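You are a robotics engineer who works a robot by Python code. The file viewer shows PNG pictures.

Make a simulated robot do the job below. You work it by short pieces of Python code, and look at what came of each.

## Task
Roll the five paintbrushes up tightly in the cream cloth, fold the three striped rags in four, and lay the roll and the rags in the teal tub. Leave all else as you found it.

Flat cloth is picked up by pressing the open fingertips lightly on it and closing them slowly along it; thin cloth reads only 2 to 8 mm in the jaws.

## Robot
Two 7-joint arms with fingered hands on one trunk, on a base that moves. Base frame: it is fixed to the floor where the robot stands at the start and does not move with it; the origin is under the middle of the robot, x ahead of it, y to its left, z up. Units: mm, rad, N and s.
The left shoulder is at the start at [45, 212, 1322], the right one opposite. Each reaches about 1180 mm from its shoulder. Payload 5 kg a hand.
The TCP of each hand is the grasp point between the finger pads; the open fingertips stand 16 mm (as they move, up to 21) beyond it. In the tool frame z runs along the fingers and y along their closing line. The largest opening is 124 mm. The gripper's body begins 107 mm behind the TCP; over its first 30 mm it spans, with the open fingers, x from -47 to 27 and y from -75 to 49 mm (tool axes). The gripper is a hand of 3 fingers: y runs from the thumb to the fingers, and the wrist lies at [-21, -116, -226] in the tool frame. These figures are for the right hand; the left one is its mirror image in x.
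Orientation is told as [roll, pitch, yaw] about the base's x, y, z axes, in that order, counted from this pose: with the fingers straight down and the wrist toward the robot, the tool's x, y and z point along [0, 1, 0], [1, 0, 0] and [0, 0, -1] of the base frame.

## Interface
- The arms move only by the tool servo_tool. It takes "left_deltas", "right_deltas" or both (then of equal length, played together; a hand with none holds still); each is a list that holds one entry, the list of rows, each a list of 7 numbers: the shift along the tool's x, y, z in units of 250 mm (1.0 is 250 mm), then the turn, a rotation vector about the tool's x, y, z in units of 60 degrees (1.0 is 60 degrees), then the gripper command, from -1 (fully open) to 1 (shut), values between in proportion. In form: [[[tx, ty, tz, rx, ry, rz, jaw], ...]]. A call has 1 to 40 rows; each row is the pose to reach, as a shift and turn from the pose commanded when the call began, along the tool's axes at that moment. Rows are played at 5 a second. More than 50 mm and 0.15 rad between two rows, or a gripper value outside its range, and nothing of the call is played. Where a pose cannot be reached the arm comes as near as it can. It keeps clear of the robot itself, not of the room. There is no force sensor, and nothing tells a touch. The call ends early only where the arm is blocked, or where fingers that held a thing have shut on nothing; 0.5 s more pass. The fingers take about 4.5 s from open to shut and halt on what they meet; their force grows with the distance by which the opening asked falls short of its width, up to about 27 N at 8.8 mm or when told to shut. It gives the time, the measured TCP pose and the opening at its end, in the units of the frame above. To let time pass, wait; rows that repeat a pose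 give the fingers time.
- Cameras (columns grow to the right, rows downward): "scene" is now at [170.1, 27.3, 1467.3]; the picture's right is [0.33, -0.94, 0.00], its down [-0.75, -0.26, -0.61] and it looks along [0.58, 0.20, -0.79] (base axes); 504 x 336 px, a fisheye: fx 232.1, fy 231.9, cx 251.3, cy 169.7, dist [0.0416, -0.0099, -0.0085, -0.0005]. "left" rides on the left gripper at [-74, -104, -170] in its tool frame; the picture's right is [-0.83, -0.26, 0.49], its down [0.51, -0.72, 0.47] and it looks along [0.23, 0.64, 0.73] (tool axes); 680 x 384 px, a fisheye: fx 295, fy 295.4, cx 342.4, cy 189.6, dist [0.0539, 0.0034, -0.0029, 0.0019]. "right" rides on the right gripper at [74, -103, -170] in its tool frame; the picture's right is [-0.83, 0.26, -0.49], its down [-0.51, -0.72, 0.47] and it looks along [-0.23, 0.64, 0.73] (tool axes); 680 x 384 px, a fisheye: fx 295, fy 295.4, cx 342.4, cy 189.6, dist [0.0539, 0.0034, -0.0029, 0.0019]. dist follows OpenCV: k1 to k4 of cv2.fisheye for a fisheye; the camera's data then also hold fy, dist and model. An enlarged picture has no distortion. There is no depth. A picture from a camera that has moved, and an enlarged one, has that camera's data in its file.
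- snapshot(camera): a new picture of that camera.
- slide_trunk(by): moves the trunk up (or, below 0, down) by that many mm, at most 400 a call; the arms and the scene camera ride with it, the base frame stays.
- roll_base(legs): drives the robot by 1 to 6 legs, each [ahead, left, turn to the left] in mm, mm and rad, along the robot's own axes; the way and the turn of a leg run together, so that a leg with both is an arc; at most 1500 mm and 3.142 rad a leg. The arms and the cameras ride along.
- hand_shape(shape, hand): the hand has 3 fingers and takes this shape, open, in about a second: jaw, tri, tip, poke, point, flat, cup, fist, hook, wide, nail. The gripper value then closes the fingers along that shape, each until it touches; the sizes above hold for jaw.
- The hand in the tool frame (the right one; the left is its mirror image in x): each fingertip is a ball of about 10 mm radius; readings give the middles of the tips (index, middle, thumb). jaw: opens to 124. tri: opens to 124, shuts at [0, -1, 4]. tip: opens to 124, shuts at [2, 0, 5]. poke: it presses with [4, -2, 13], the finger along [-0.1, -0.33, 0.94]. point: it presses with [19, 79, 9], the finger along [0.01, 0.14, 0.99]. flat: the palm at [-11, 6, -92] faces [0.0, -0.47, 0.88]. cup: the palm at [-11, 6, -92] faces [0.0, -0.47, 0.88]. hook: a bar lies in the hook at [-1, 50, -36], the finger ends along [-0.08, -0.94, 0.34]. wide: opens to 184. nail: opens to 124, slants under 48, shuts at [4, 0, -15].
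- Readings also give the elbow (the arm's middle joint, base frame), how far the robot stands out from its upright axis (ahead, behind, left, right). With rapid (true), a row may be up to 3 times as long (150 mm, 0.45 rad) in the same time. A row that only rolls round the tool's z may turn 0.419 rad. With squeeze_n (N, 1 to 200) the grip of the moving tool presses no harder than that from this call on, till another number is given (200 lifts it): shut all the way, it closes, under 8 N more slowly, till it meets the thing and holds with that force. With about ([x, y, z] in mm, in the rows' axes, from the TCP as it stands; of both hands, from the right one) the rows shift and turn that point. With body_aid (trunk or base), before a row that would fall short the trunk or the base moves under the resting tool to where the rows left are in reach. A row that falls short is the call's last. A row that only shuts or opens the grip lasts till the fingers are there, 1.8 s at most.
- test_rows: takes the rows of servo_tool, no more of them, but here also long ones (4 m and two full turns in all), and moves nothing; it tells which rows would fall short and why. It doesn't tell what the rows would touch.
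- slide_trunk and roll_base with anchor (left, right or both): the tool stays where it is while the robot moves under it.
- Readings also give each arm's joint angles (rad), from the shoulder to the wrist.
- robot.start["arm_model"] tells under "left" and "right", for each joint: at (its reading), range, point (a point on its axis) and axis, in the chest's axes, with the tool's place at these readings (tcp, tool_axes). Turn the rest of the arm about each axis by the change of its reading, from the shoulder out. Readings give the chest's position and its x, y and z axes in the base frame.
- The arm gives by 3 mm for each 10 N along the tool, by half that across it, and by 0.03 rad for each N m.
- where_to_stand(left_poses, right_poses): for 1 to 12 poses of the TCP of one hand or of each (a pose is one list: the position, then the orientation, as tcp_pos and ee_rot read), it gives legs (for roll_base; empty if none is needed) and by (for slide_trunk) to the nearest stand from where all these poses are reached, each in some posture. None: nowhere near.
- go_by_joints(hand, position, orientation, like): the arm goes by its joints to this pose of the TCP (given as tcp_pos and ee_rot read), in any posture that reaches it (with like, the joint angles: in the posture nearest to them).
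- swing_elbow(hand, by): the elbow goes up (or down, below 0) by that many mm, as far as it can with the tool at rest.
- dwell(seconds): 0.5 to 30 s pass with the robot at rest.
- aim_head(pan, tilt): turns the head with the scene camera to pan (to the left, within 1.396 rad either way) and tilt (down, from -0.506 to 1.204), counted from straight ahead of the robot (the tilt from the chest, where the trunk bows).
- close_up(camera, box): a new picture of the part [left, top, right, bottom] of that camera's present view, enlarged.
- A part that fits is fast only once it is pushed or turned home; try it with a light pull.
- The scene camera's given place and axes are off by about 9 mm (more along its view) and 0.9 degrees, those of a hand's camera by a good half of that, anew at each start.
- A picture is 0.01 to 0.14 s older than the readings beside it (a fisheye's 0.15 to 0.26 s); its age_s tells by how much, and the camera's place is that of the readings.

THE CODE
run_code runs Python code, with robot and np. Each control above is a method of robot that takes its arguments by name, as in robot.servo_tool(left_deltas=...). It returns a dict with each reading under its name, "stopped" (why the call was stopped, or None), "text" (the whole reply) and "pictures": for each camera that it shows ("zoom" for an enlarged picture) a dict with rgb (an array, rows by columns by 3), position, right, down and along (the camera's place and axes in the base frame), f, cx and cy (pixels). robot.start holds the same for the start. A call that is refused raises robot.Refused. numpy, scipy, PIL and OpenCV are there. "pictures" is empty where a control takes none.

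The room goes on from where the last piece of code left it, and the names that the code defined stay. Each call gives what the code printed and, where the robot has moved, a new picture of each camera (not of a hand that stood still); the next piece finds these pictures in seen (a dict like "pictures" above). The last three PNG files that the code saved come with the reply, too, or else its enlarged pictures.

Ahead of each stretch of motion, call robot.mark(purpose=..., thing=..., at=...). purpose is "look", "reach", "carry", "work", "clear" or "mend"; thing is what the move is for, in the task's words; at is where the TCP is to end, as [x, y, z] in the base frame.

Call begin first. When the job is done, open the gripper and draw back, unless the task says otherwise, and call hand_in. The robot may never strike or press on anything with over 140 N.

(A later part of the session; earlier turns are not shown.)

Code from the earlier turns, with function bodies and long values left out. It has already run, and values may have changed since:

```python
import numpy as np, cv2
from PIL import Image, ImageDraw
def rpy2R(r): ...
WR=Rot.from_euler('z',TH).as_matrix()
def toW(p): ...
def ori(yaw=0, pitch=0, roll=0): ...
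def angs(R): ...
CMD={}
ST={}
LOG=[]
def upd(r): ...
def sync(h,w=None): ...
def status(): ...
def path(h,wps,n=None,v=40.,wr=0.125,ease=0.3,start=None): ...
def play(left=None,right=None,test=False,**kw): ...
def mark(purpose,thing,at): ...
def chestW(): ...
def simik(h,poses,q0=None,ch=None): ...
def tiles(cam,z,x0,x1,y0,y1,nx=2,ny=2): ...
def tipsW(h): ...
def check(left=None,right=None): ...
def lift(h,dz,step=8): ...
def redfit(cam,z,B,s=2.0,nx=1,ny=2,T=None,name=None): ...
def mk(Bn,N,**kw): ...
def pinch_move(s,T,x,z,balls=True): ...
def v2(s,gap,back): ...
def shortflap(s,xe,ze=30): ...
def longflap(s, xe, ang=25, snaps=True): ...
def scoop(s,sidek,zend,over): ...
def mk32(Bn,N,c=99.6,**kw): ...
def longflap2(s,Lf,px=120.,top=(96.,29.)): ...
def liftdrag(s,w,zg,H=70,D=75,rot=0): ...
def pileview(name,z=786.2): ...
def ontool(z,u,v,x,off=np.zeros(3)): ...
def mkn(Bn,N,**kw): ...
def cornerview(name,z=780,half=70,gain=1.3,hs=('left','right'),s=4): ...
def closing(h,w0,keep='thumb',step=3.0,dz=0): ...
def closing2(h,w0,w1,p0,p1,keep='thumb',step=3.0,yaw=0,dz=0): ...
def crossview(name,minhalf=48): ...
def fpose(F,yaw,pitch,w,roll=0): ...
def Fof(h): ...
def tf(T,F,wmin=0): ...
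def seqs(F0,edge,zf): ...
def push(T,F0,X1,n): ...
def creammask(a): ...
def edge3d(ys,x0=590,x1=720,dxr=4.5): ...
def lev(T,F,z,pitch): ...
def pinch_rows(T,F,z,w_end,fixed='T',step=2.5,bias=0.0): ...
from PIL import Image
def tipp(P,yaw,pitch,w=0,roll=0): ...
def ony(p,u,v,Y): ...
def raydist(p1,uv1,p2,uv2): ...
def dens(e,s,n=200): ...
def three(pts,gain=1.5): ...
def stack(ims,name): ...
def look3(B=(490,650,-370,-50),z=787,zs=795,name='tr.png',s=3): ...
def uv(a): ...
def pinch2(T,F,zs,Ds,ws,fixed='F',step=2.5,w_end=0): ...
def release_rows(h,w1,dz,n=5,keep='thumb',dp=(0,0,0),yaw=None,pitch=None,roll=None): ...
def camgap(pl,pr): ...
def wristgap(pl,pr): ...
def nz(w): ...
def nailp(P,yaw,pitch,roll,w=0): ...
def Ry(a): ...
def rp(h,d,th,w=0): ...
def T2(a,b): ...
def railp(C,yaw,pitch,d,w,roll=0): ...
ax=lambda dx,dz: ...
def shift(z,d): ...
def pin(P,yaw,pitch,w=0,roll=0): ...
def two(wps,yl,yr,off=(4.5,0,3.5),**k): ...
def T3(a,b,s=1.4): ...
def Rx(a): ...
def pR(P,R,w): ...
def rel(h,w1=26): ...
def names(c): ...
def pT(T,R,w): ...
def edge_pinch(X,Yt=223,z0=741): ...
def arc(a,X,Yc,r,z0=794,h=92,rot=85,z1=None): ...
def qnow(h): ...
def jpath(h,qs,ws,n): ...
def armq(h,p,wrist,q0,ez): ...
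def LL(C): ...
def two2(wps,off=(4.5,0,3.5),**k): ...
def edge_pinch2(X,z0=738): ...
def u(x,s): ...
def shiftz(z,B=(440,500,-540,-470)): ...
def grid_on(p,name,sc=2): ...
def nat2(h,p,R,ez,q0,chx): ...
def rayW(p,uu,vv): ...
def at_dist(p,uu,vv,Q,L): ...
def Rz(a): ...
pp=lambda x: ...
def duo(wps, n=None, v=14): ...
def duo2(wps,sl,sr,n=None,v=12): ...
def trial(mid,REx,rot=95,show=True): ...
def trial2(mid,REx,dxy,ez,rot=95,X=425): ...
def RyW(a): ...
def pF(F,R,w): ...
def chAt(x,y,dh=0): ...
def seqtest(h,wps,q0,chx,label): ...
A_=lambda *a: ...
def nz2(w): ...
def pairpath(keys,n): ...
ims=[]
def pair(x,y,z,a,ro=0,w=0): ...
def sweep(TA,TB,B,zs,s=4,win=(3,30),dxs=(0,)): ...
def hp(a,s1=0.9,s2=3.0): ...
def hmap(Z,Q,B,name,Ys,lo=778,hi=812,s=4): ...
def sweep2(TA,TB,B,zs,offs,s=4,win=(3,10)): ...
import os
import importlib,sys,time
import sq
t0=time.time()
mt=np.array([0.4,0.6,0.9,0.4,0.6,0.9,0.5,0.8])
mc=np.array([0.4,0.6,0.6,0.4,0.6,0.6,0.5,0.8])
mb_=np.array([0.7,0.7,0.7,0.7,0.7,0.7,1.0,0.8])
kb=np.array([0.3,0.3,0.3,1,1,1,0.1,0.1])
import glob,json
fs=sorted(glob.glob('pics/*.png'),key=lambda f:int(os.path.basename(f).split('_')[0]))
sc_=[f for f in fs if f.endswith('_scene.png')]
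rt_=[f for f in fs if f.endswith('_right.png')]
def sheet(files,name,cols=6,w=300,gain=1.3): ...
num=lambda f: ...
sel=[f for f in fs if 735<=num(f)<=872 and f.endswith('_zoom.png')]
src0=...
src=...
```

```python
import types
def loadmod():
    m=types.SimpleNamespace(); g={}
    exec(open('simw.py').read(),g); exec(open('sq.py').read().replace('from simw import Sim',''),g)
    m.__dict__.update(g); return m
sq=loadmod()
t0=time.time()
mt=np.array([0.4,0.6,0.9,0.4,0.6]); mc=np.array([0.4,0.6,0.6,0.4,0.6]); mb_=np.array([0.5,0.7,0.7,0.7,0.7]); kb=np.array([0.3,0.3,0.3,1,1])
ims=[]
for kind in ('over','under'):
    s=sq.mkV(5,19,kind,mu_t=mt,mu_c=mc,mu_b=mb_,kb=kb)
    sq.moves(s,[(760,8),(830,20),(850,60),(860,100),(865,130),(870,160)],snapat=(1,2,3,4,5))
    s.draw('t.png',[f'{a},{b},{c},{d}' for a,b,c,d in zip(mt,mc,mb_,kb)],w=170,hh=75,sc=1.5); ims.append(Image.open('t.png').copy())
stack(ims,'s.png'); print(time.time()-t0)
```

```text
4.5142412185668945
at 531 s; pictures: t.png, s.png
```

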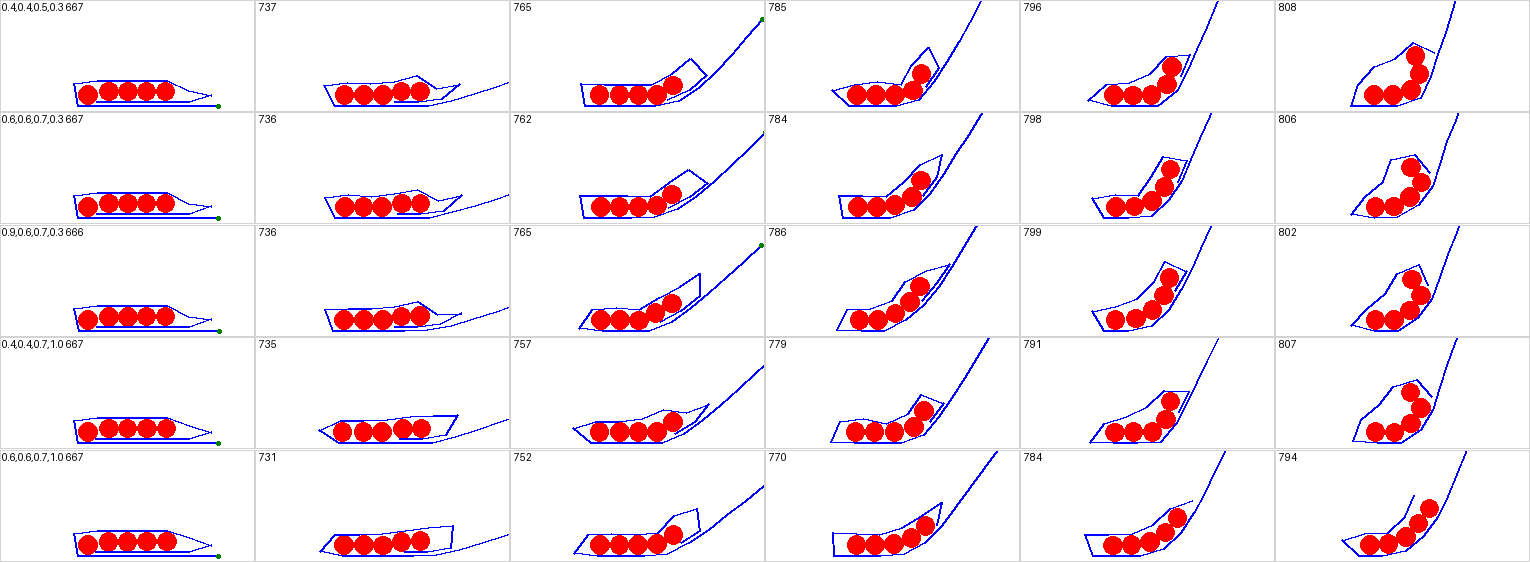

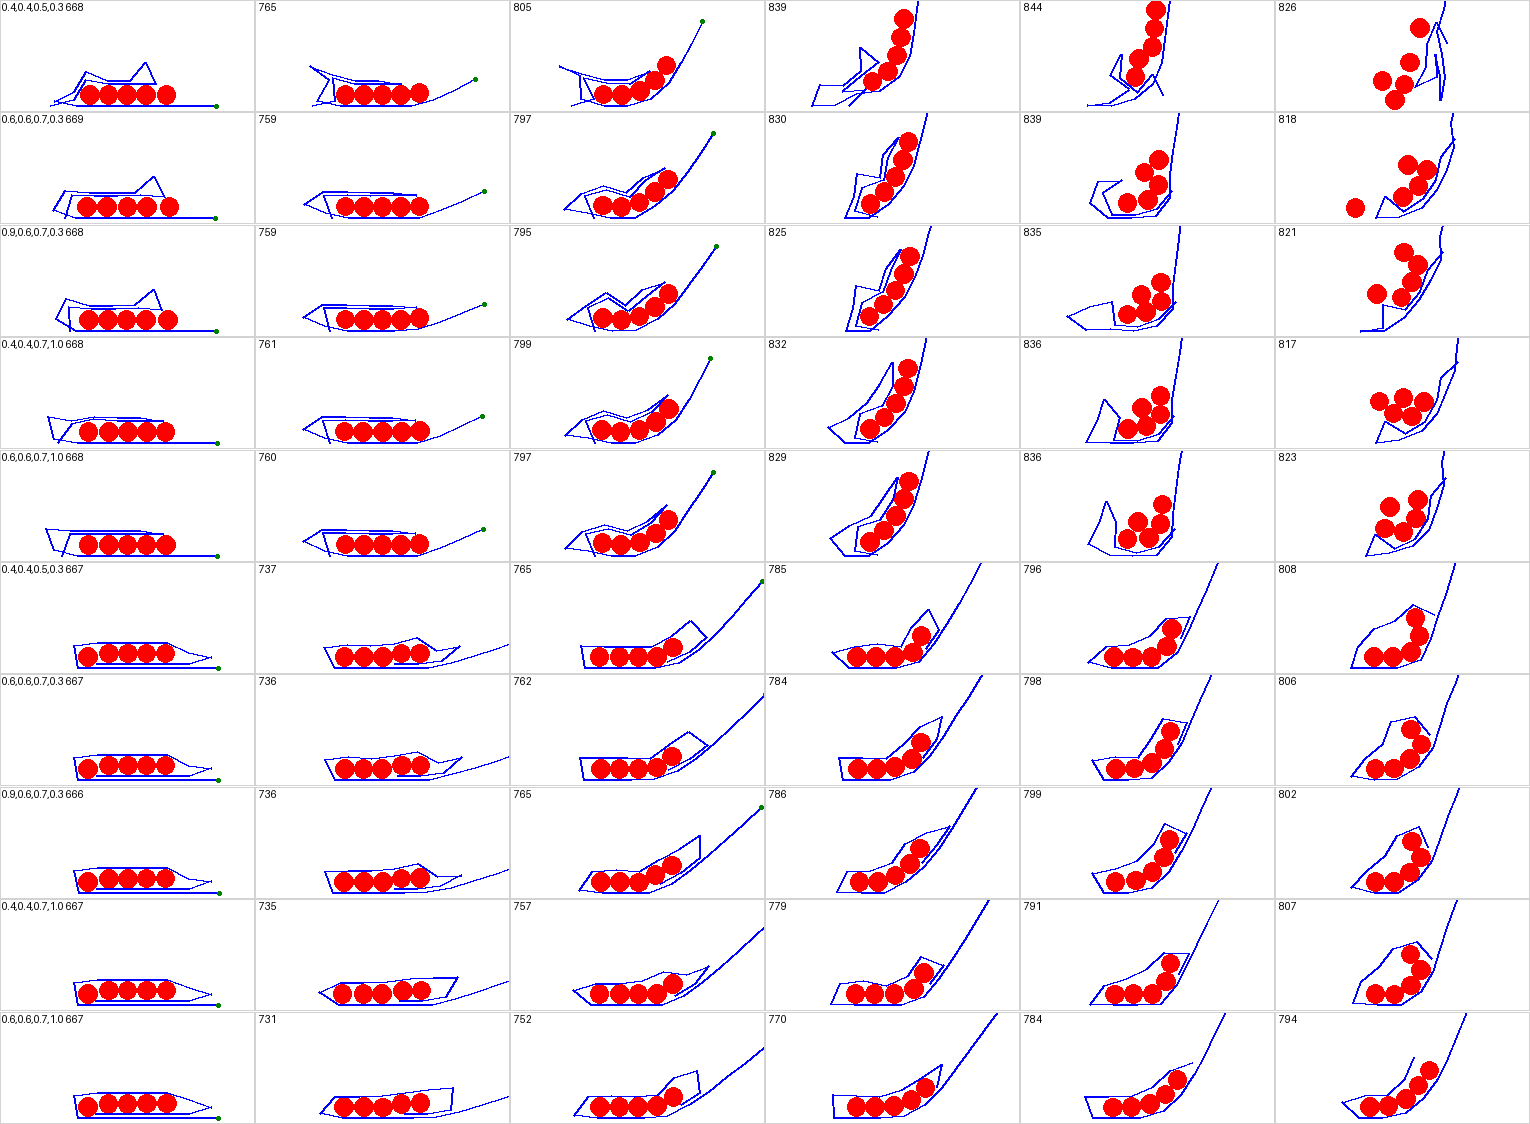

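```python
import re,ast
def parse(t):
    d={}
    for ln in t.split('\n'):
        if ': ' in ln:
            k,v=ln.split(': ',1)
            try: d[k]=ast.literal_eval(v)
            except Exception: d[k]=v
    return d
for i,t in enumerate(LOG):
    d=parse(t); out=[]
    for h in ('left','right'):
        try:
            p=toW(d[h+'_tcp_pos']); R=WR.T@rpy2R(d[h+'_ee_rot']); T=np.array([p+R@np.array(x) for x in d[h+'_fingertips']])
        except Exception as e: continue
        if T[:,2].min()<797: out.append(f"{h[0]} {d[h+'_shape']} p={p.round(0).tolist()} a={angs(R).round(0).tolist()} w={d[h+'_grip_width']} tipz={T[:,2].round(1).tolist()}")
    if out and i>28: print(i,d.get('time'),' | '.join(out))
```

```text
30 109.9 l nail p=[502.0, -208.0, 779.0] a=[8.0, -0.0, 0.0] w=25.9 tipz=[794.0, 837.4, 794.7]
31 111.8 l nail p=[502.0, -208.0, 779.0] a=[8.0, -0.0, 0.0] w=4.6 tipz=[792.9, 844.3, 795.1]
37 123.5 l nail p=[623.0, -202.0, 780.0] a=[0.0, 4.0, 0.0] w=24.8 tipz=[793.7, 836.9, 798.9]
38 125.4 l nail p=[622.0, -202.0, 780.0] a=[0.0, 4.0, 0.0] w=4.0 tipz=[792.7, 844.4, 797.2]
43 135.5 l jaw p=[558.0, -202.0, 798.0] a=[0.0, -0.0, 0.0] w=79.0 tipz=[793.3, 793.7, 793.8]
44 137.8 l jaw p=[567.0, -202.0, 798.0] a=[0.0, -0.0, 0.0] w=48.4 tipz=[792.4, 793.2, 793.7]
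46 144.3 l jaw p=[643.0, -97.0, 797.0] a=[0.0, -2.0, -0.0] w=29.2 tipz=[793.4, 793.4, 793.1] | r jaw p=[646.0, -309.0, 800.0] a=[-0.0, -2.0, 0.0] w=26.8 tipz=[794.3, 795.8, 795.8]
47 147.2 l jaw p=[630.0, -98.0, 797.0] a=[0.0, -2.0, -0.0] w=0.0 tipz=[791.4, 791.9, 792.5] | r jaw p=[632.0, -308.0, 799.0] a=[-0.0, -2.0, 0.0] w=0.0 tipz=[793.9, 794.3, 795.0]
48 154.0 l jaw p=[642.0, -95.0, 797.0] a=[0.0, 3.0, -0.0] w=29.2 tipz=[791.1, 791.8, 795.5] | r jaw p=[646.0, -311.0, 800.0] a=[-0.0, 3.0, 0.0] w=28.9 tipz=[793.7, 794.2, 797.9]
49 155.6 l jaw p=[634.0, -95.0, 797.0] a=[0.0, 4.0, 0.0] w=12.4 tipz=[791.8, 791.6, 794.0] | r jaw p=[638.0, -311.0, 799.0] a=[-0.0, 4.0, 0.0] w=11.8 tipz=[794.3, 794.2, 797.9]
50 157.2 l jaw p=[627.0, -96.0, 805.0] a=[-0.0, 24.0, -0.0] w=30.9 tipz=[790.5, 790.6, 811.7] | r jaw p=[631.0, -311.0, 809.0] a=[-0.0, 24.0, 0.0] w=29.8 tipz=[793.1, 794.3, 815.7]
51 160.0 l jaw p=[653.0, -95.0, 796.0] a=[0.0, 1.0, 0.0] w=40.4 tipz=[791.0, 791.1, 792.4] | r jaw p=[656.0, -311.0, 800.0] a=[-0.0, 1.0, 0.0] w=40.6 tipz=[793.6, 794.2, 797.9]
52 162.1 l jaw p=[642.0, -96.0, 797.0] a=[0.0, 5.0, -0.0] w=17.8 tipz=[791.3, 790.0, 794.8] | r jaw p=[645.0, -310.0, 798.0] a=[-0.0, 6.0, -0.0] w=16.8 tipz=[793.5, 793.4, 798.4]
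53 165.2 l jaw p=[632.0, -96.0, 796.0] a=[0.0, 2.0, -0.0] w=4.0 tipz=[791.2, 794.4, 795.2] | r jaw p=[636.0, -311.0, 798.0] a=[-0.0, 2.0, -0.0] w=4.6 tipz=[793.9, 797.0, 798.7]
57 172.6 r jaw p=[668.0, -307.0, 799.0] a=[-0.0, 2.0, -0.0] w=40.4 tipz=[794.4, 793.2, 797.7]
58 174.7 r jaw p=[656.0, -307.0, 798.0] a=[-0.0, 4.0, 0.0] w=12.3 tipz=[794.7, 792.8, 797.6]
59 177.8 r jaw p=[661.0, -313.0, 799.0] a=[12.0, -1.0, 0.0] w=44.5 tipz=[795.0, 794.8, 795.1]
60 181.1 r jaw p=[645.0, -316.0, 796.0] a=[12.0, -4.0, 0.0] w=13.3 tipz=[794.2, 794.8, 796.8]
61 183.2 r jaw p=[637.0, -318.0, 797.0] a=[12.0, -5.0, 0.0] w=2.5 tipz=[793.8, 796.1, 797.2]
67 202.2 l jaw p=[427.0, -113.0, 794.0] a=[-3.0, -4.0, -0.0] w=12.9 tipz=[790.6, 791.0, 792.4] | r jaw p=[463.0, -335.0, 796.0] a=[7.0, -4.0, 0.0] w=12.2 tipz=[793.6, 794.3, 795.8]
68 204.7 l jaw p=[434.0, -113.0, 795.0] a=[-3.0, -4.0, -0.0] w=4.0 tipz=[792.0, 793.1, 793.1]
69 207.3 l jaw p=[434.0, -113.0, 795.0] a=[-3.0, -4.0, -0.0] w=4.0 tipz=[792.0, 793.1, 793.1] | r jaw p=[453.0, -328.0, 799.0] a=[7.0, -2.0, 0.0] w=29.5 tipz=[794.4, 794.9, 794.7]
70 209.4 l jaw p=[434.0, -113.0, 795.0] a=[-3.0, -4.0, -0.0] w=4.0 tipz=[792.0, 793.1, 793.1] | r jaw p=[444.0, -329.0, 796.0] a=[7.0, -4.0, -0.0] w=11.2 tipz=[793.6, 794.3, 795.4]
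71 211.3 l jaw p=[434.0, -113.0, 795.0] a=[-3.0, -4.0, -0.0] w=4.0 tipz=[791.9, 793.0, 793.0] | r jaw p=[437.0, -330.0, 796.0] a=[7.0, -5.0, 0.0] w=3.8 tipz=[794.2, 794.5, 796.1]
73 217.3 r jaw p=[444.0, -320.0, 800.0] a=[2.0, -5.0, 0.0] w=26.8 tipz=[796.5, 796.9, 795.5]
74 218.8 r jaw p=[449.0, -321.0, 797.0] a=[2.0, -4.0, 0.0] w=13.8 tipz=[794.4, 795.2, 796.0]
75 220.4 r jaw p=[449.0, -321.0, 797.0] a=[2.0, -4.0, 0.0] w=4.6 tipz=[794.8, 794.5, 796.4]
82 240.3 l jaw p=[559.0, -130.0, 799.0] a=[-15.0, -2.0, -0.0] w=46.2 tipz=[795.9, 796.5, 794.7]
85 254.6 l nail p=[556.0, -143.0, 778.0] a=[-8.0, -1.0, -8.0] w=50.2 tipz=[792.4, 846.8, 792.0] | r nail p=[561.0, -275.0, 780.0] a=[8.0, -1.0, 8.0] w=50.5 tipz=[793.0, 849.3, 793.7]
97 316.8 l jaw p=[743.0, 278.0, 799.0] a=[-65.0, -65.0, -0.0] w=48.4 tipz=[827.5, 827.9, 765.6]
98 321.5 l jaw p=[755.0, 223.0, 794.0] a=[-65.0, -65.0, -0.0] w=0.0 tipz=[799.6, 796.2, 781.9]
108 363.7 l jaw p=[521.0, 220.0, 806.0] a=[0.0, -20.0, 0.0] w=25.6 tipz=[809.6, 809.5, 794.0]
109 367.0 l jaw p=[576.0, 277.0, 797.0] a=[-65.0, -65.0, 0.0] w=48.9 tipz=[825.5, 824.9, 764.0]
110 372.4 l jaw p=[582.0, 222.0, 792.0] a=[-65.0, -65.0, 0.0] w=0.0 tipz=[794.2, 793.3, 778.4]
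116 393.5 r jaw p=[440.0, -551.0, 796.0] a=[-0.0, -5.0, -0.0] w=15.9 tipz=[793.9, 795.0, 795.8]
127 462.3 l jaw p=[415.0, 261.0, 788.0] a=[-65.0, -65.0, -0.0] w=55.8 tipz=[820.2, 820.2, 751.6] | r jaw p=[450.0, -15.0, 801.0] a=[3.0, -1.0, -0.0] w=12.8 tipz=[795.5, 796.7, 796.5]
128 466.8 l jaw p=[406.0, 223.0, 794.0] a=[-65.0, -65.0, -0.0] w=0.0 tipz=[797.7, 794.6, 780.8]
134 491.4 l nail p=[764.0, -116.0, 798.0] a=[-16.0, -1.0, -11.0] w=72.8 tipz=[793.7, 851.6, 793.0] | r nail p=[743.0, -248.0, 799.0] a=[-0.0, -1.0, 5.0] w=71.5 tipz=[794.9, 855.5, 794.9]
135 494.3 l nail p=[761.0, -116.0, 796.0] a=[-16.0, -0.0, -11.0] w=71.5 tipz=[791.1, 863.1, 793.4] | r nail p=[741.0, -247.0, 798.0] a=[-0.0, -0.0, 5.0] w=70.5 tipz=[794.4, 866.9, 796.2]
138 504.4 l nail p=[763.0, -116.0, 781.0] a=[-16.0, -1.0, -11.0] w=27.8 tipz=[796.2, 843.0, 797.0] | r nail p=[742.0, -249.0, 782.0] a=[-0.0, -1.0, 5.0] w=29.5 tipz=[796.6, 847.8, 797.2]
at 531 s; pictures: none, as the robot has not moved
```

```python
B=(600,760,-630,-340)
TA=tiles('right',800,*B,2,3); TB=tiles('left',800,*B,2,3)
print(TA[0]['position'],TB[0]['position'])
zs=np.arange(776,822,1.0); offs=[(dx,0) for dx in (-6,-5,-4,-3,-2,-1,0,1,2,3,4,5,6)]
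C=sweep2(TA,TB,B,zs[::2],offs,s=2,win=(5,12))
m=C.max(0)[:,60:250,60:300].mean((1,2)); print(np.round(m,2)*100)
```

```text
[ 681.6 -404.4 1046.1] [ 563.  -314.4 1087.8]
[20. 20. 20. 21. 20. 19. 19. 19. 21. 32. 46. 50. 40.]
at 531 s; pictures: 1580_zoom.png, 1581_zoom.png, 1582_zoom.png
```

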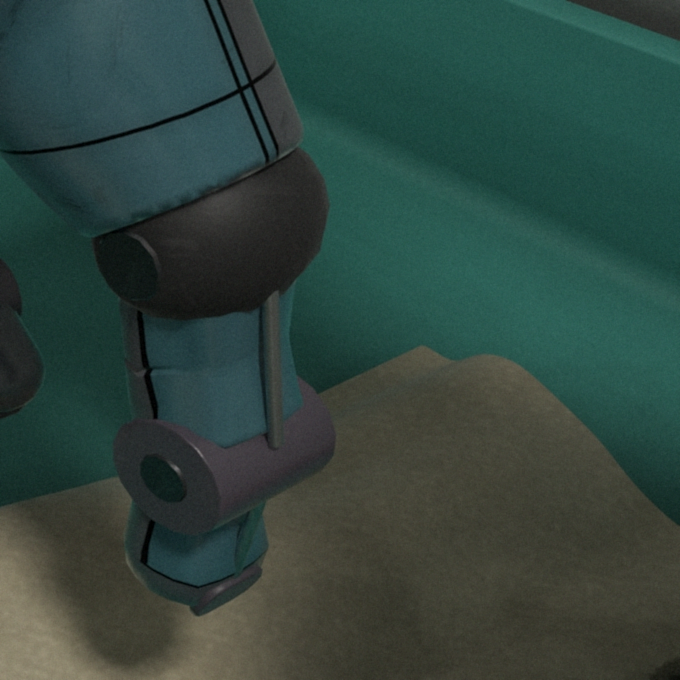

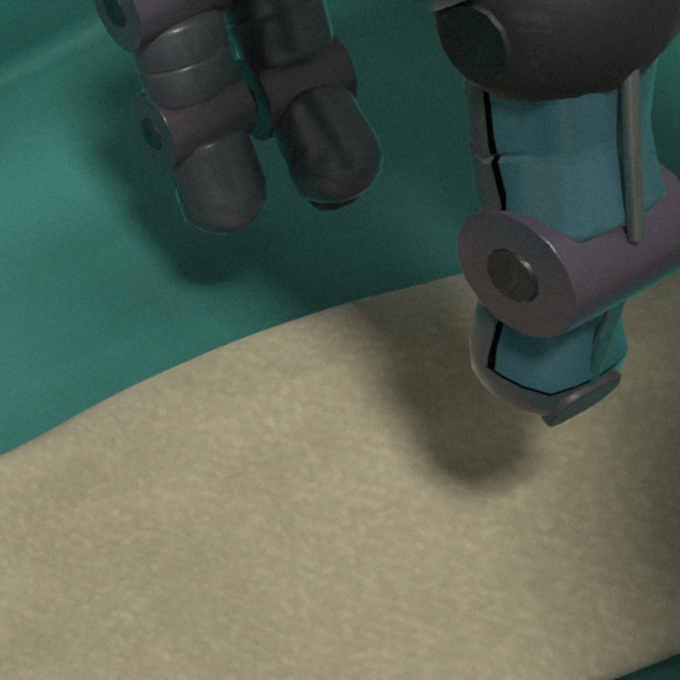

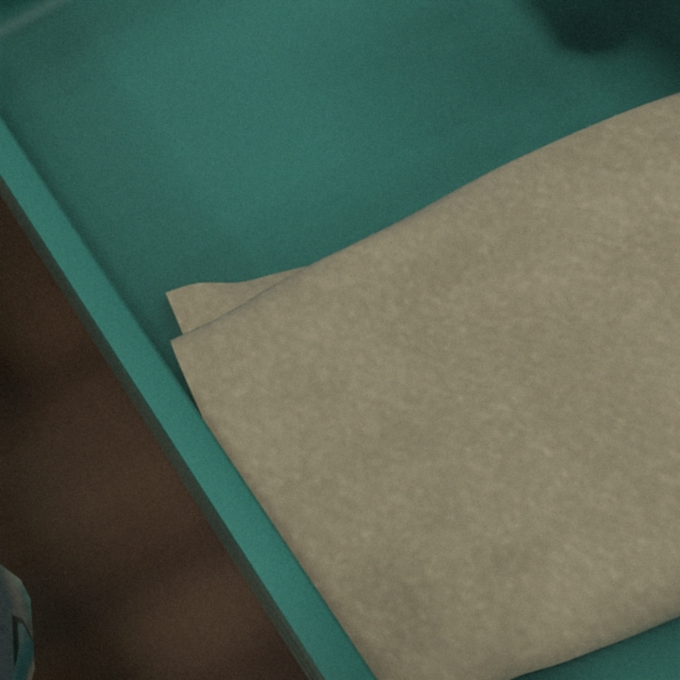

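```python
zs=np.arange(776,822,0.75)
C=sweep2(TA,TB,B,zs,[(4.3,0),(5,0),(5.6,0)],s=4,win=(4,12)).max(1)
Z=zs[C.argmax(0)]; Q=C.max(0)
hmap(Z,Q,B,'s.png',[-375,-400,-430,-460,-490,-560,-590],lo=780,hi=815)
```

```text
at 531 s; pictures: s.png
```

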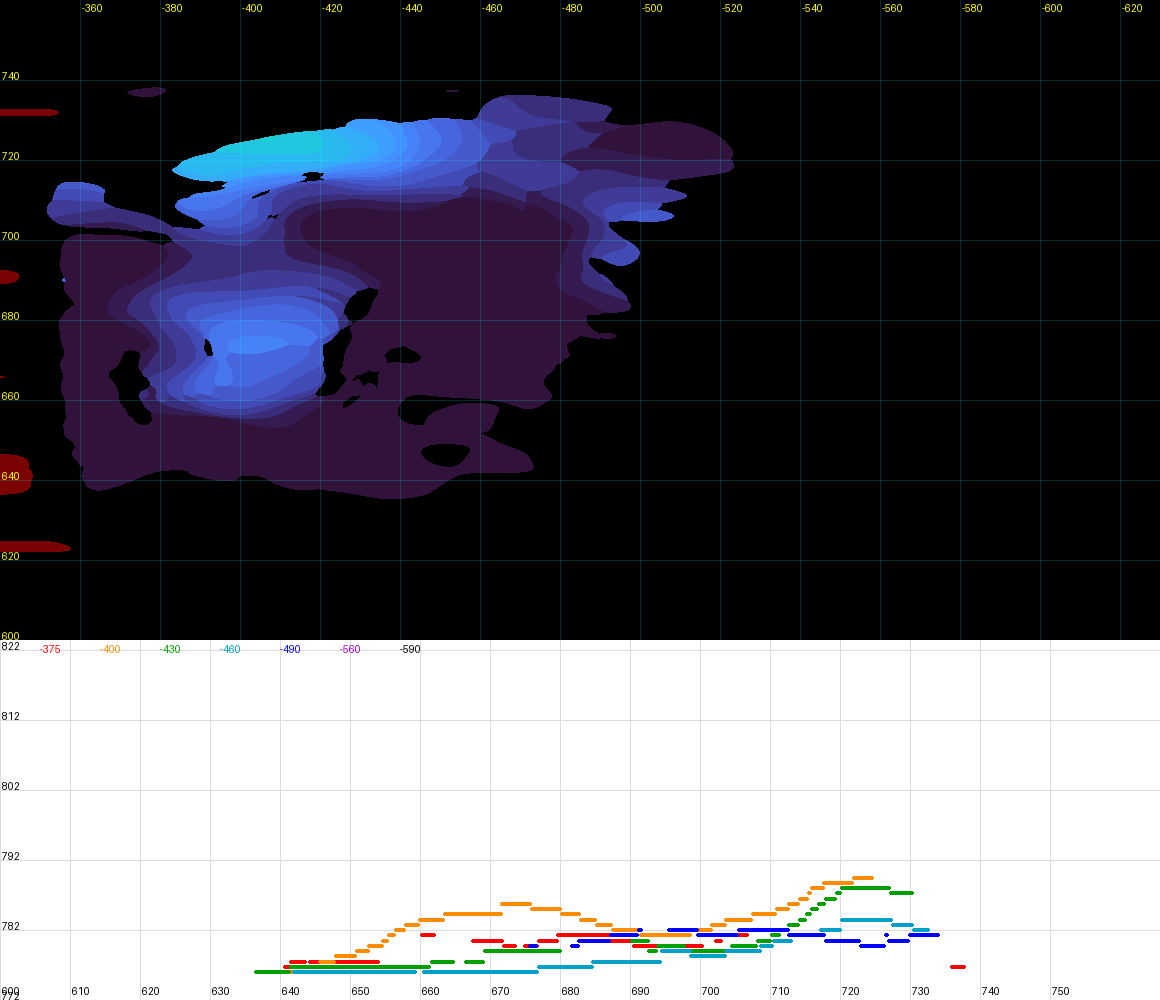

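```python
t_=open('simw.py').read().replace('s.h=280/','s.h=270/'); open('simw.py','w').write(t_)
t_=open('sq.py').read().replace('h=280/','h=270/'); open('sq.py','w').write(t_); sq=loadmod()
def runE(kind,N=23,thz=17.5,push=645,pull=100):
    s=sq.mkV(5,N,kind,mu_t=mt,mu_c=mc,mu_b=mb_,kb=kb); FF=lambda a,b:sq.FF(s,a,b)
    s.setf(FF((722,45),(743,48))); s.run(0.25,fing=FF((718,thz),(739,thz+3))); s.snap()
    s.run(0.35,fing=FF((690,thz),(711,thz+3))); s.snap()
    s.run(0.5,fing=FF((push+12,thz),(push+33,thz+3))); s.snap()
    e=s.x[:,0,0].copy(); print('edge',e.round(),'brushes',[x.round() for x in sq.ext(s)])
    s.run(0.15,fing=FF((push+14,thz),(np.maximum(e-8,push+35),thz)))
    fx=s.x[:,-1,0].copy(); s.run(0.15,fing=FF((push+14,thz),(fx,9.5)))
    s.run(0.5,fing=FF((push+16,thz),(fx+pull/2,9.5))); s.snap()
    s.run(0.5,fing=FF((push+16,thz),(fx+pull,9.5))); s.snap()
    s.run(0.3,fing=FF((push+50,40),(fx+pull,9.5))); s.run(0.3); s.snap(); print('edge',s.x[:,0,0].round())
    return s
mt=np.array([0.4,0.6,0.9,0.4,0.6]); mc=np.array([0.4,0.6,0.6,0.4,0.6]); mb_=np.array([0.5,0.7,0.7,0.7,0.7]); kb=np.array([0.3,0.3,0.3,1,1])
ims=[]; SS={}
for kind in ('over','under'):
    s=runE(kind); SS[kind]=s
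    s.draw('t.png',[f'{a},{b},{c},{d}' for a,b,c,d in zip(mt,mc,mb_,kb)],w=160,hh=70,sc=1.5); ims.append(Image.open('t.png').copy())
os.remove('t.png'); stack(ims,'s.png')
```

```text
edge [684. 693. 726. 684. 693.] brushes [array([598., 601., 611., 599., 601.]), array([645., 651., 666., 646., 651.]), array([27., 29., 25., 27., 28.])]
edge [694. 694. 726. 694. 693.]
edge [694. 701. 727. 696. 699.] brushes [array([597., 599., 601., 598., 599.]), array([645., 651., 662., 644., 650.]), array([27., 25., 15., 27., 27.])]
edge [719. 701. 727. 718. 699.]
at 531 s; pictures: s.png
```

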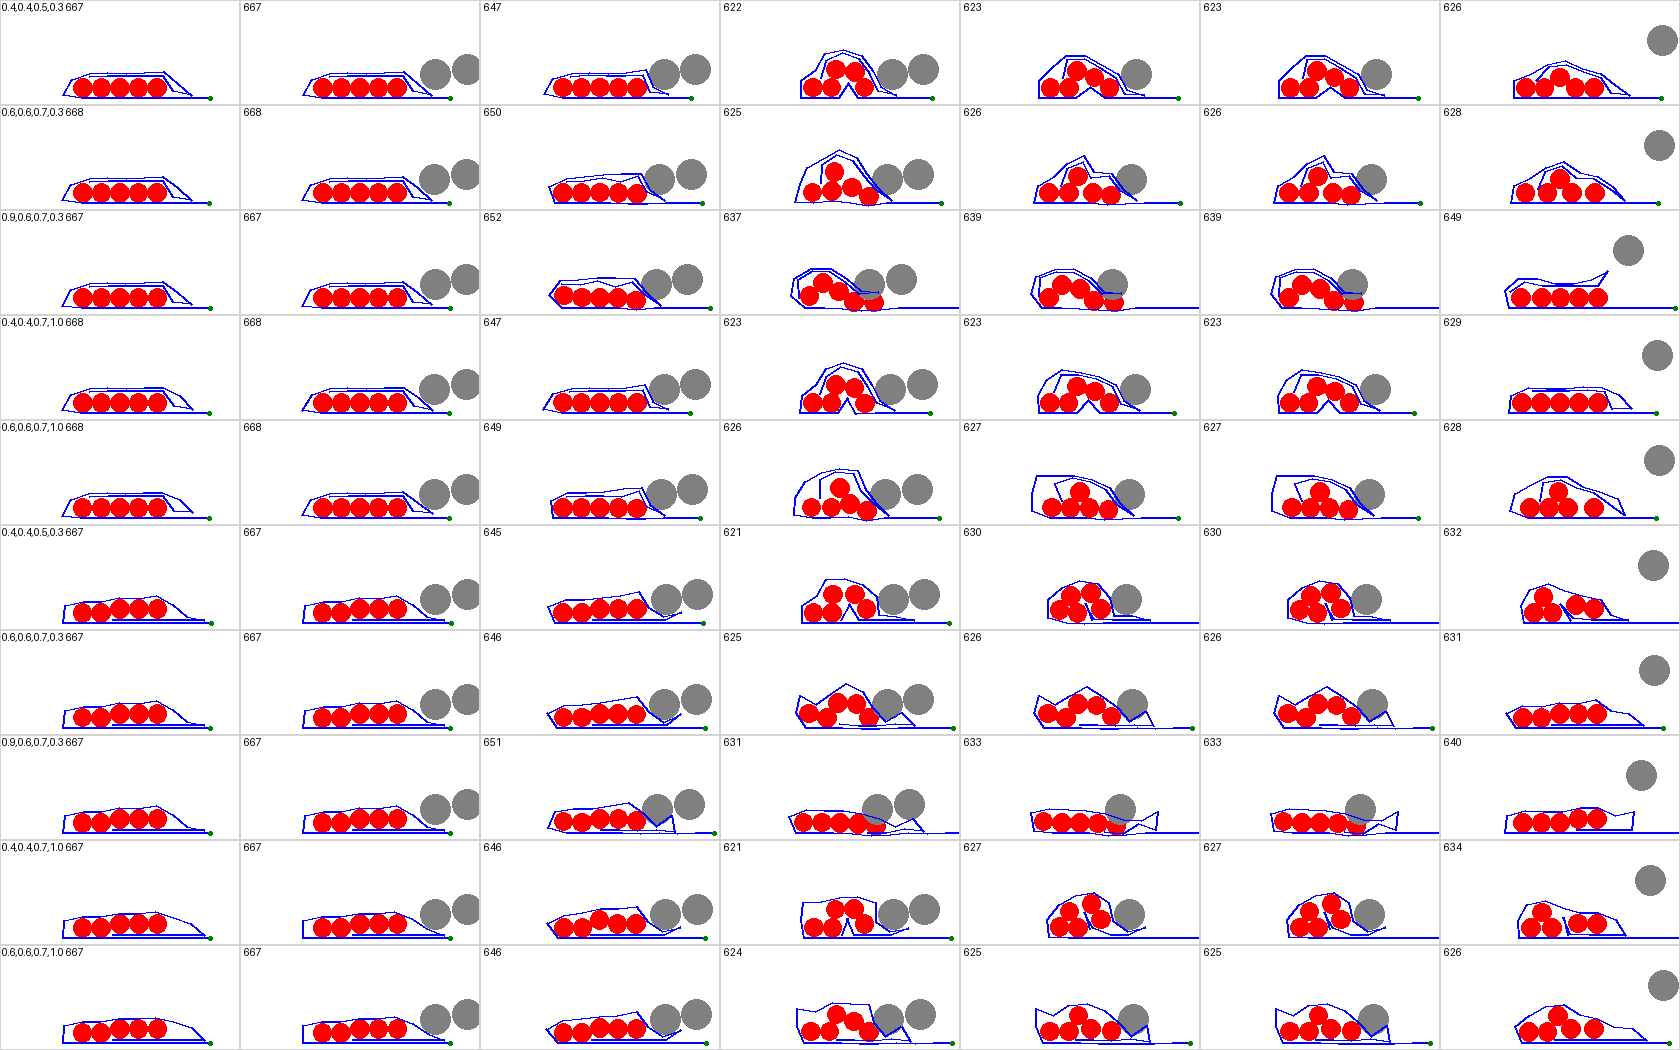

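```python
print({k:v for k,v in ST.items() if not k.startswith(('left_','right_'))})
c0,C0=chestW(); print(c0,C0.round(3))
def chS(dx,dy=0,dz=0): return (c0+np.array([dx,dy,dz]),C0)
for dx,dy,dz in [(0,0,0),(85,-15,0),(85,-15,-80),(85,-40,-80)]:
    chx=chS(dx,dy,dz); print(dx,dy,dz)
    for h,Y,yaw in (('left',-405,-20),('right',-570,0)):
        q0=np.array(ST[h+'_joint angles']); p,R,_=CMD[h]
        # anchored step
        for f in np.linspace(0,1,9)[1:]: q0=simik(h,[[p,R,0]],q0=q0,ch=chS(dx*f,dy*f,dz*f))[-1][0]
        seqtest(h,[[np.array(P,float),ori(yaw,pt),30] for P,pt in [((720,Y,860),0),((720,Y,803),0),((690,Y,890),0),((580,Y,860),5),((700,Y,870),0),((825,Y,800),0),((760,Y,860),0),((650,Y,800),0),((720,Y,900),0),((800,Y,840),0)]],q0,chx,h)
```

```text
{'stopped': None, 'time': 530.7, 'trunk travel left (down, up)': [-509.0, 54.0], 'robot x, y, heading': [713.0, -444.2, 1.674], 'stands out': [930.0, 260.0, 360.0, 510.0], 'chest position': [708.6, -418.8, 1329.4], 'chest axes': [[-0.094, 0.9457, -0.3111], [-0.9951, -0.0988, 0.0001], [-0.0306, 0.3096, 0.9504]], 'head pan, tilt': [-0.199, 0.681], 'arm_model': {'left': {'at': [2.1012, -0.40736, 1.78146, 2.51083, -1.02643, -1.67377, -2.11691], 'range': [[-1.15192, 2.96706], [-0.40143, 2.56563], [-2.56563, 2.56563], [0.03491, 2.51327], [-2.86234, 2.86234], [-2.00713, 2.00713], [-3.00197, 3.00197]], 'point': [[20.0, 127.9, 0.0], [20.0, 211.7, 0.0], [133.7, 154.9, 66.7], [414.7, 54.4, 222.7], [390.5, 192.1, 181.3], [276.3, 447.2, 71.5], [321.6, 447.4, 40.2]], 'axis': [[0.0, -1.0, 0.0], [-0.5058, 0.0, 0.8626], [-0.7921, 0.3962, -0.4644], [-0.4232, 0.1919, 0.8855], [0.3802, -0.8495, 0.3658], [0.4844, 0.5198, 0.7036], [-0.8228, -0.0026, 0.5683]], 'slides': [False, False, False, False, False, False, False], 'tcp': [457.3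, 426.5, -106.1], 'tool_axes': [[-0.0025, 1.0, 0.001], [0.9491, 0.002, 0.3151], [0.3151, 0.0017, -0.9491]]}, 'right': {'at': [1.20148, 0.44768, -0.9608, 1.61164, 0.45605, -1.39365, 0.8683], 'range': [[-1.15192, 2.96706], [-0.40143, 2.56563], [-2.56563, 2.56563], [0.03491, 2.51327], [-2.86234, 2.86234], [-2.00713, 2.00713], [-3.00197, 3.00197]], 'point': [[20.0, -128.0, 0.0], [20.0, -211.7, 0.0], [140.6, -273.9, -46.7], [441.5, -392.3, -141.1], [543.5, -299.9, -93.0], [694.5, -72.9, 32.8], [739.8, -72.8, 1.5]], 'axis': [[0.0, -1.0, 0.0], [-0.361, 0.0, -0.9326], [0.8407, -0.4328, -0.3255], [0.0647, -0.5164, 0.8539], [0.503, 0.7559, 0.419], [0.4377, -0.6408, 0.6307], [0.8223, 0.0015, -0.5691]], 'slides': [False, False, False, False, False, False, False], 'tcp': [875.2, -51.5, -145.0], 'tool_axes': [[-0.0052, 1.0, -0.0049], [0.9493, 0.0065, 0.3142], [0.3142, -0.003, -0.9493]]}}, "right joints allow a turn about the tool's z of": [1.222, -1.047], 'cut short': 'leg 1', "left joints allow a turn about the tool's z of": [2.618, -2.094], 'stopped in row 6 (left hand)': 'the held thing left the tool; the commanded pose is now the measured one', 'stopped in row 6 (right hand)': 'the held thing left the tool; the commanded pose is now the measured one', 'stopped in row 7 (left hand)': 'the held thing left the tool; the commanded pose is now the measured one'}
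[ -33.9   20.1 1329.4] [[ 0.9  0.2  0.3]
 [-0.2  1.  -0.1]
 [-0.3  0.   0.9]]
0 0 0
   left err 25.7 marg [1.4 0.  1.1 0.2 2.2 0.7 1.7] el min [ 374.  -57. 1042.] max [ 448.  195. 1181.] wrist minY -352.0 q4min 0.24
   right err 0.3 marg [1.7 0.8 2.2 0.5 2.  0.6 2.5] el min [  52. -542.  996.] max [ 307. -424. 1105.] wrist minY -591.0 q4min 0.5
85 -15 0
   left err 0.3 marg [1.5 0.2 1.  0.7 2.3 0.5 1.5] el min [ 501.   25. 1077.] max [ 530.  210. 1134.] wrist minY -352.0 q4min 0.75
   right err 0.3 marg [1.6 0.9 2.2 0.7 2.  0.5 2.8] el min [  49. -573.  985.] max [ 279. -485. 1019.] wrist minY -591.0 q4min 1.05
85 -15 -80
   left err 0.3 marg [1.4 0.3 1.1 0.8 2.2 0.4 1.6] el min [ 522.   48. 1033.] max [ 545.  207. 1092.] wrist minY -352.0 q4min 0.91
   right err 0.3 marg [1.7 1.  2.2 0.7 2.  0.3 2.8] el min [  67. -582.  920.] max [ 282. -499.  958.] wrist minY -591.0 q4min 1.17
85 -40 -80
   left err 0.3 marg [1.4 0.4 1.1 0.7 2.2 0.4 1.6] el min [ 527.   52. 1029.] max [ 551.  206. 1089.] wrist minY -352.0 q4min 1.0
   right err 0.3 marg [1.7 1.  2.2 0.6 2.  0.3 2.8] el min [  69. -603.  915.] max [ 279. -519.  952.] wrist minY -591.0 q4min 1.22
at 531 s; pictures: none, as the robot has not moved
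```

```python
def tf(T,F,roll=0,w=None):
    """jaw pose with the thumb ball at T and the fingers' balls at F"""
    T=np.asarray(T,float); F=np.asarray(F,float); d=F-T; L=np.linalg.norm(d)
    R=ori(np.degrees(np.arctan2(d[1],d[0])),np.degrees(np.arcsin(-d[2]/L)),roll)
    return [(T+F)/2-R@np.array([0,0,4.4]),R,max(L-20,0) if w is None else w]
def dirv(yaw): return np.array([np.cos(np.radians(yaw)),np.sin(np.radians(yaw)),0])
OFF=np.array([4.5,0,2.7])
TL=np.array([691.,-402,805]); FL=TL+dirv(-20)*50+[0,0,-6.5]
TR=np.array([673.,-570,807.5]); FR=TR+dirv(0)*50+[0,0,-6.5]
up=np.array([0,0,24.])
hl=tf(TL+up,FL+up); hr=tf(TR+up,FR+up)
print(hl[0],angs(hl[1]),hl[2],hr[0],angs(hr[1]),hr[2],camgap([hl],[hr]))
chx=chS(66,-1,0)
for h,Y,yaw in (('left',-405,-20),('right',-570,0)):
    q0=np.array(ST[h+'_joint angles']); p,R,_=CMD[h]
    for f in np.linspace(0,1,9)[1:]: q0=simik(h,[[p,R,0]],q0=q0,ch=chS(66*f,-f,0))[-1][0]
    seqtest(h,[[np.array(P,float),ori(yaw,pt),30] for P,pt in [((720,Y,860),0),((720,Y,803),0),((690,Y,890),0),((580,Y,860),5),((700,Y,870),0),((825,Y,800),0),((760,Y,860),0),((650,Y,800),0),((720,Y,900),0),((800,Y,840),0)]],q0,chx,h)
```

```text
[ 715.  -410.7  830.1] [-20.    7.4   0. ] 30.42072986381693 [ 698.6 -570.   832.6] [0.  7.4 0. ] 30.420729863816923 43.84031923490057
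   left err 0.3 marg [1.5 0.1 1.  0.5 2.2 0.6 1.6] el min [ 467.   -1. 1084.] max [ 508.  208. 1142.] wrist minY -352.0 q4min 0.56
   right err 0.3 marg [1.7 0.9 2.2 0.8 2.  0.5 2.7] el min [  50. -558.  988.] max [ 285. -465. 1035.] wrist minY -591.0 q4min 0.93
at 531 s; pictures: none, as the robot has not moved
```

```python
mark('mend','loosened roll of paintbrushes',CMD['right'][0])
r=robot.roll_base(legs=[[65,10,0]],anchor='both'); upd(r); sync('left'); sync('right'); print(r['stopped'])
r=robot.hand_shape(shape='jaw',hand='left'); upd(r); sync('left',124); status(); print(toW([*ST['robot x, y, heading'][:2],0]))
TL=np.array([690.,-397,805]); FL=TL+dirv(-21)*50+[0,0,-6.5]
TR=np.array([672.,-577,807.5]); FR=TR+dirv(0)*50+[0,0,-6.5]
hl=tf(TL+up,FL+up); hr=tf(TR+up,FR+up)
pl=path('left',[[np.array([705,-380,880.]),hl[1],60],hl],n=16); pr=path('right',[[np.array([700,-560,850.]),hr[1],45],hr],n=16)
check(pl,pr); print(camgap(pl,pr),wristgap(pl,pr),camgap([hl],[hr]))
```

```text
None
left W [ 675.1 -304.5  904.7] ypr [ -7.9  -1.1 -14.8] w 116.2 | cmd-meas [0. 0. 0.] [0. 0. 0.] elbow [ 501.  226. 1081.] q [1.33, 0.23, -1.34, 1.64, 0.42, -1.33, 1.48]
right W [ 703.9 -484.7  852.7] ypr [-8.8 21.7 -0.1] w 70.2 | cmd-meas [-0.8  0.   0. ] [-0.  -0.1  0. ] elbow [ 242. -484. 1018.] q [0.97, 0.57, -0.37, 1.35, 0.65, -1.57, 0.16]
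t 533.8 stopped None trunk [-509.0, 54.0]
[10.4 20.5  0. ]
left rows 16 err 0.3 0.0 elbow min [ 489.   57. 1083.] max [ 513.  222. 1133.] end [ 489.   57. 1121.] margin [1.5, 0.27, 1.14, 0.89, 2.2, 0.68, 1.54]
right rows 16 err 0.1 0.001 elbow min [ 180. -519. 1013.] max [ 240. -485. 1018.] end [ 180. -519. 1013.] margin [1.99, 0.98, 2.2, 1.12, 2.07, 0.45, 2.85]
57.12924607186312 242.54890339834066 57.20371040712347
at 534 s; pictures: scene, left
```

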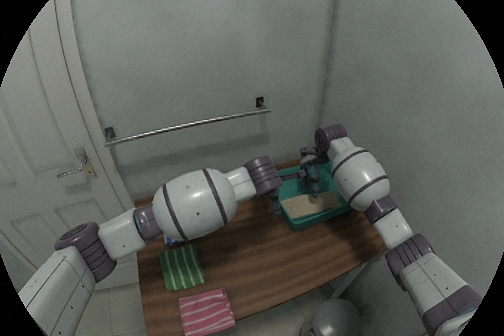

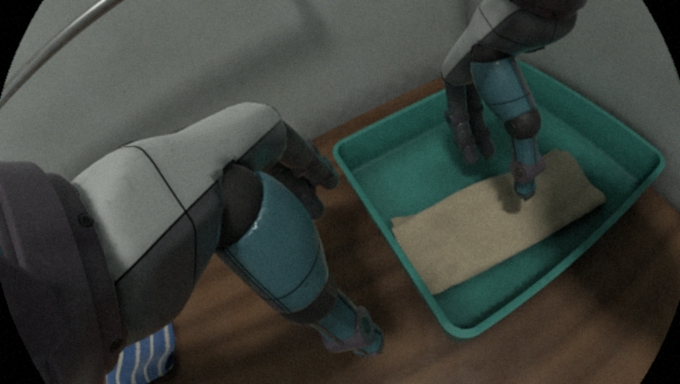

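```python
pl=path('left',[[np.array([705,-380,880.]),hl[1],60],hl],n=18); pr=path('right',[[np.array([700,-560,850.]),hr[1],45],hr],n=18)
mark('mend','loosened cream cloth: reach for its top fold',hr[0])
play(pl,pr); status(); print(tipsW('left'),tipsW('right'))
pts=np.array([[620,-350,785],[770,-350,785],[750,-630,785],[600,-630,785]],float)
zl,zr,zs=three(pts)
```

```text
left W [ 713.4 -406.8  830.1] ypr [-21.    7.5   0.1] w 30.0 | cmd-meas [0.5 0.6 0. ] [-0.1 -0.1  0. ] elbow [ 494.   57. 1132.] q [1.46, -0.12, -1.48, 1.0, 0.69, -1.18, 1.05]
right W [ 698.1 -577.3  831.8] ypr [ 0.1  7.4 -0.2] w 29.7 | cmd-meas [-0.5  0.3  0.8] [ 0.2  0.  -0.1] elbow [ 180. -519. 1013.] q [0.84, 0.68, -0.25, 1.34, 0.79, -1.25, -0.14]
t 537.9 stopped None trunk [-509.0, 54.0]
[[ 729.8 -422.3  821.8]
 [ 741.2 -399.8  822. ]
 [ 691.4 -397.5  830.6]] [[ 719.5 -569.1  823.7]
 [ 722.3 -592.6  823.8]
 [ 674.  -577.   831.7]]
at 538 s; pictures: scene, right, left, a.png, b.png, c.png
```

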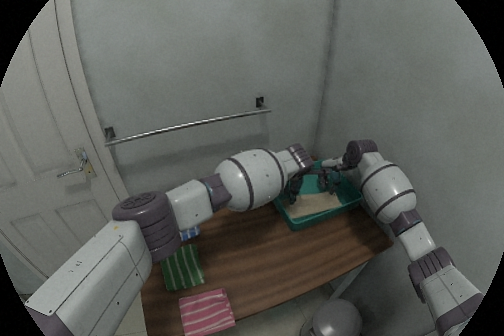

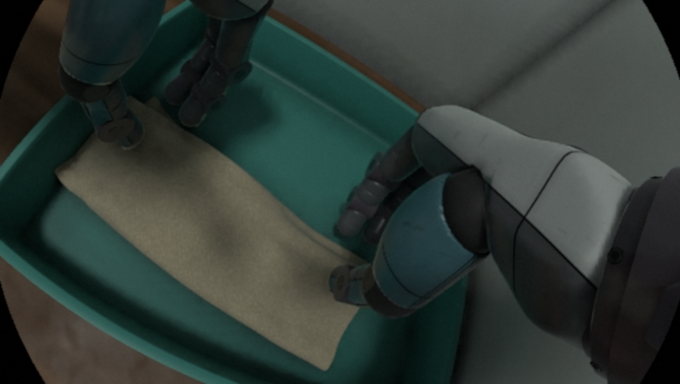

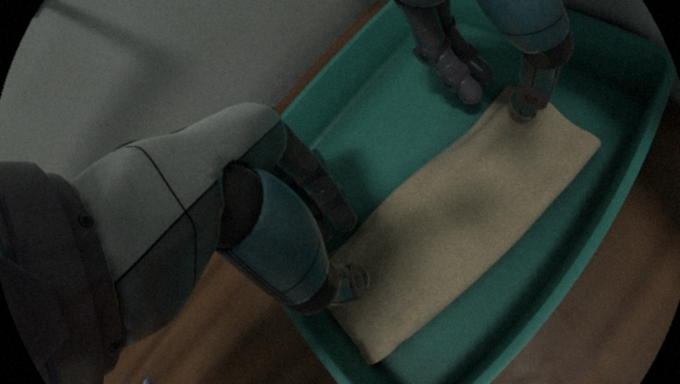

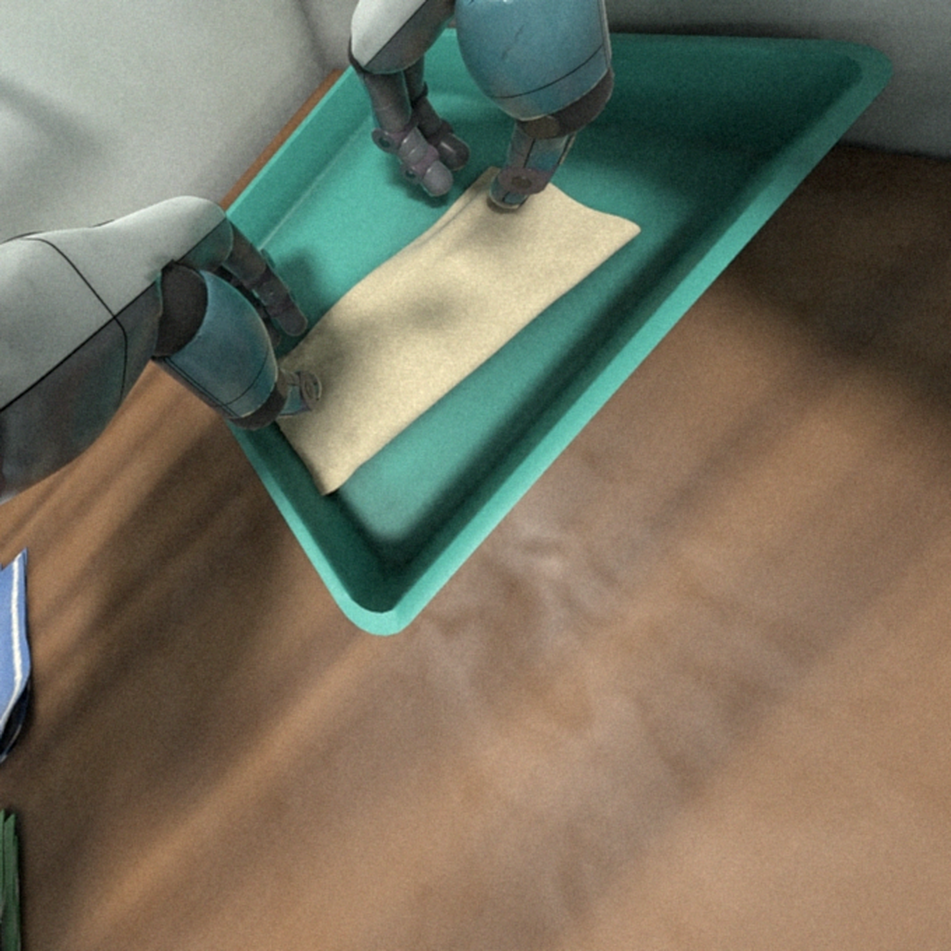

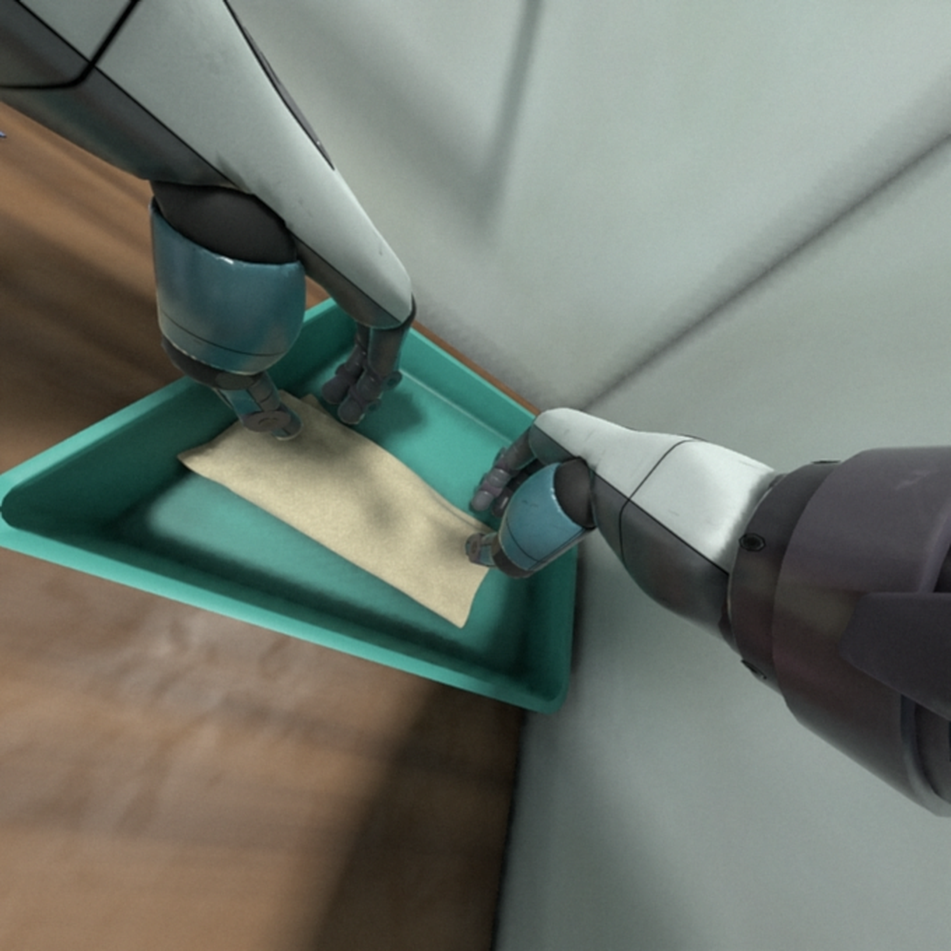

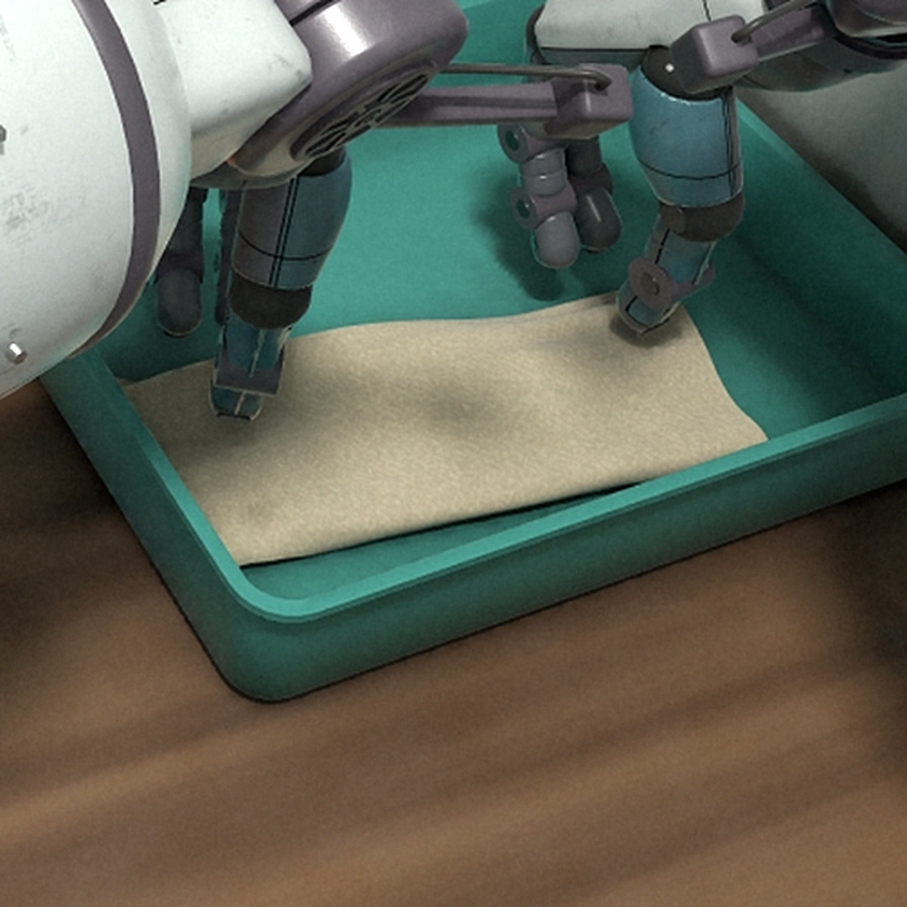

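```python
pts=np.array([[670,-490,795],[735,-490,790],[725,-620,790],[660,-620,795]],float)
zl,zr,zs=three(pts,gain=1.9)
```

```text
at 538 s; pictures: a.png, b.png, c.png
```

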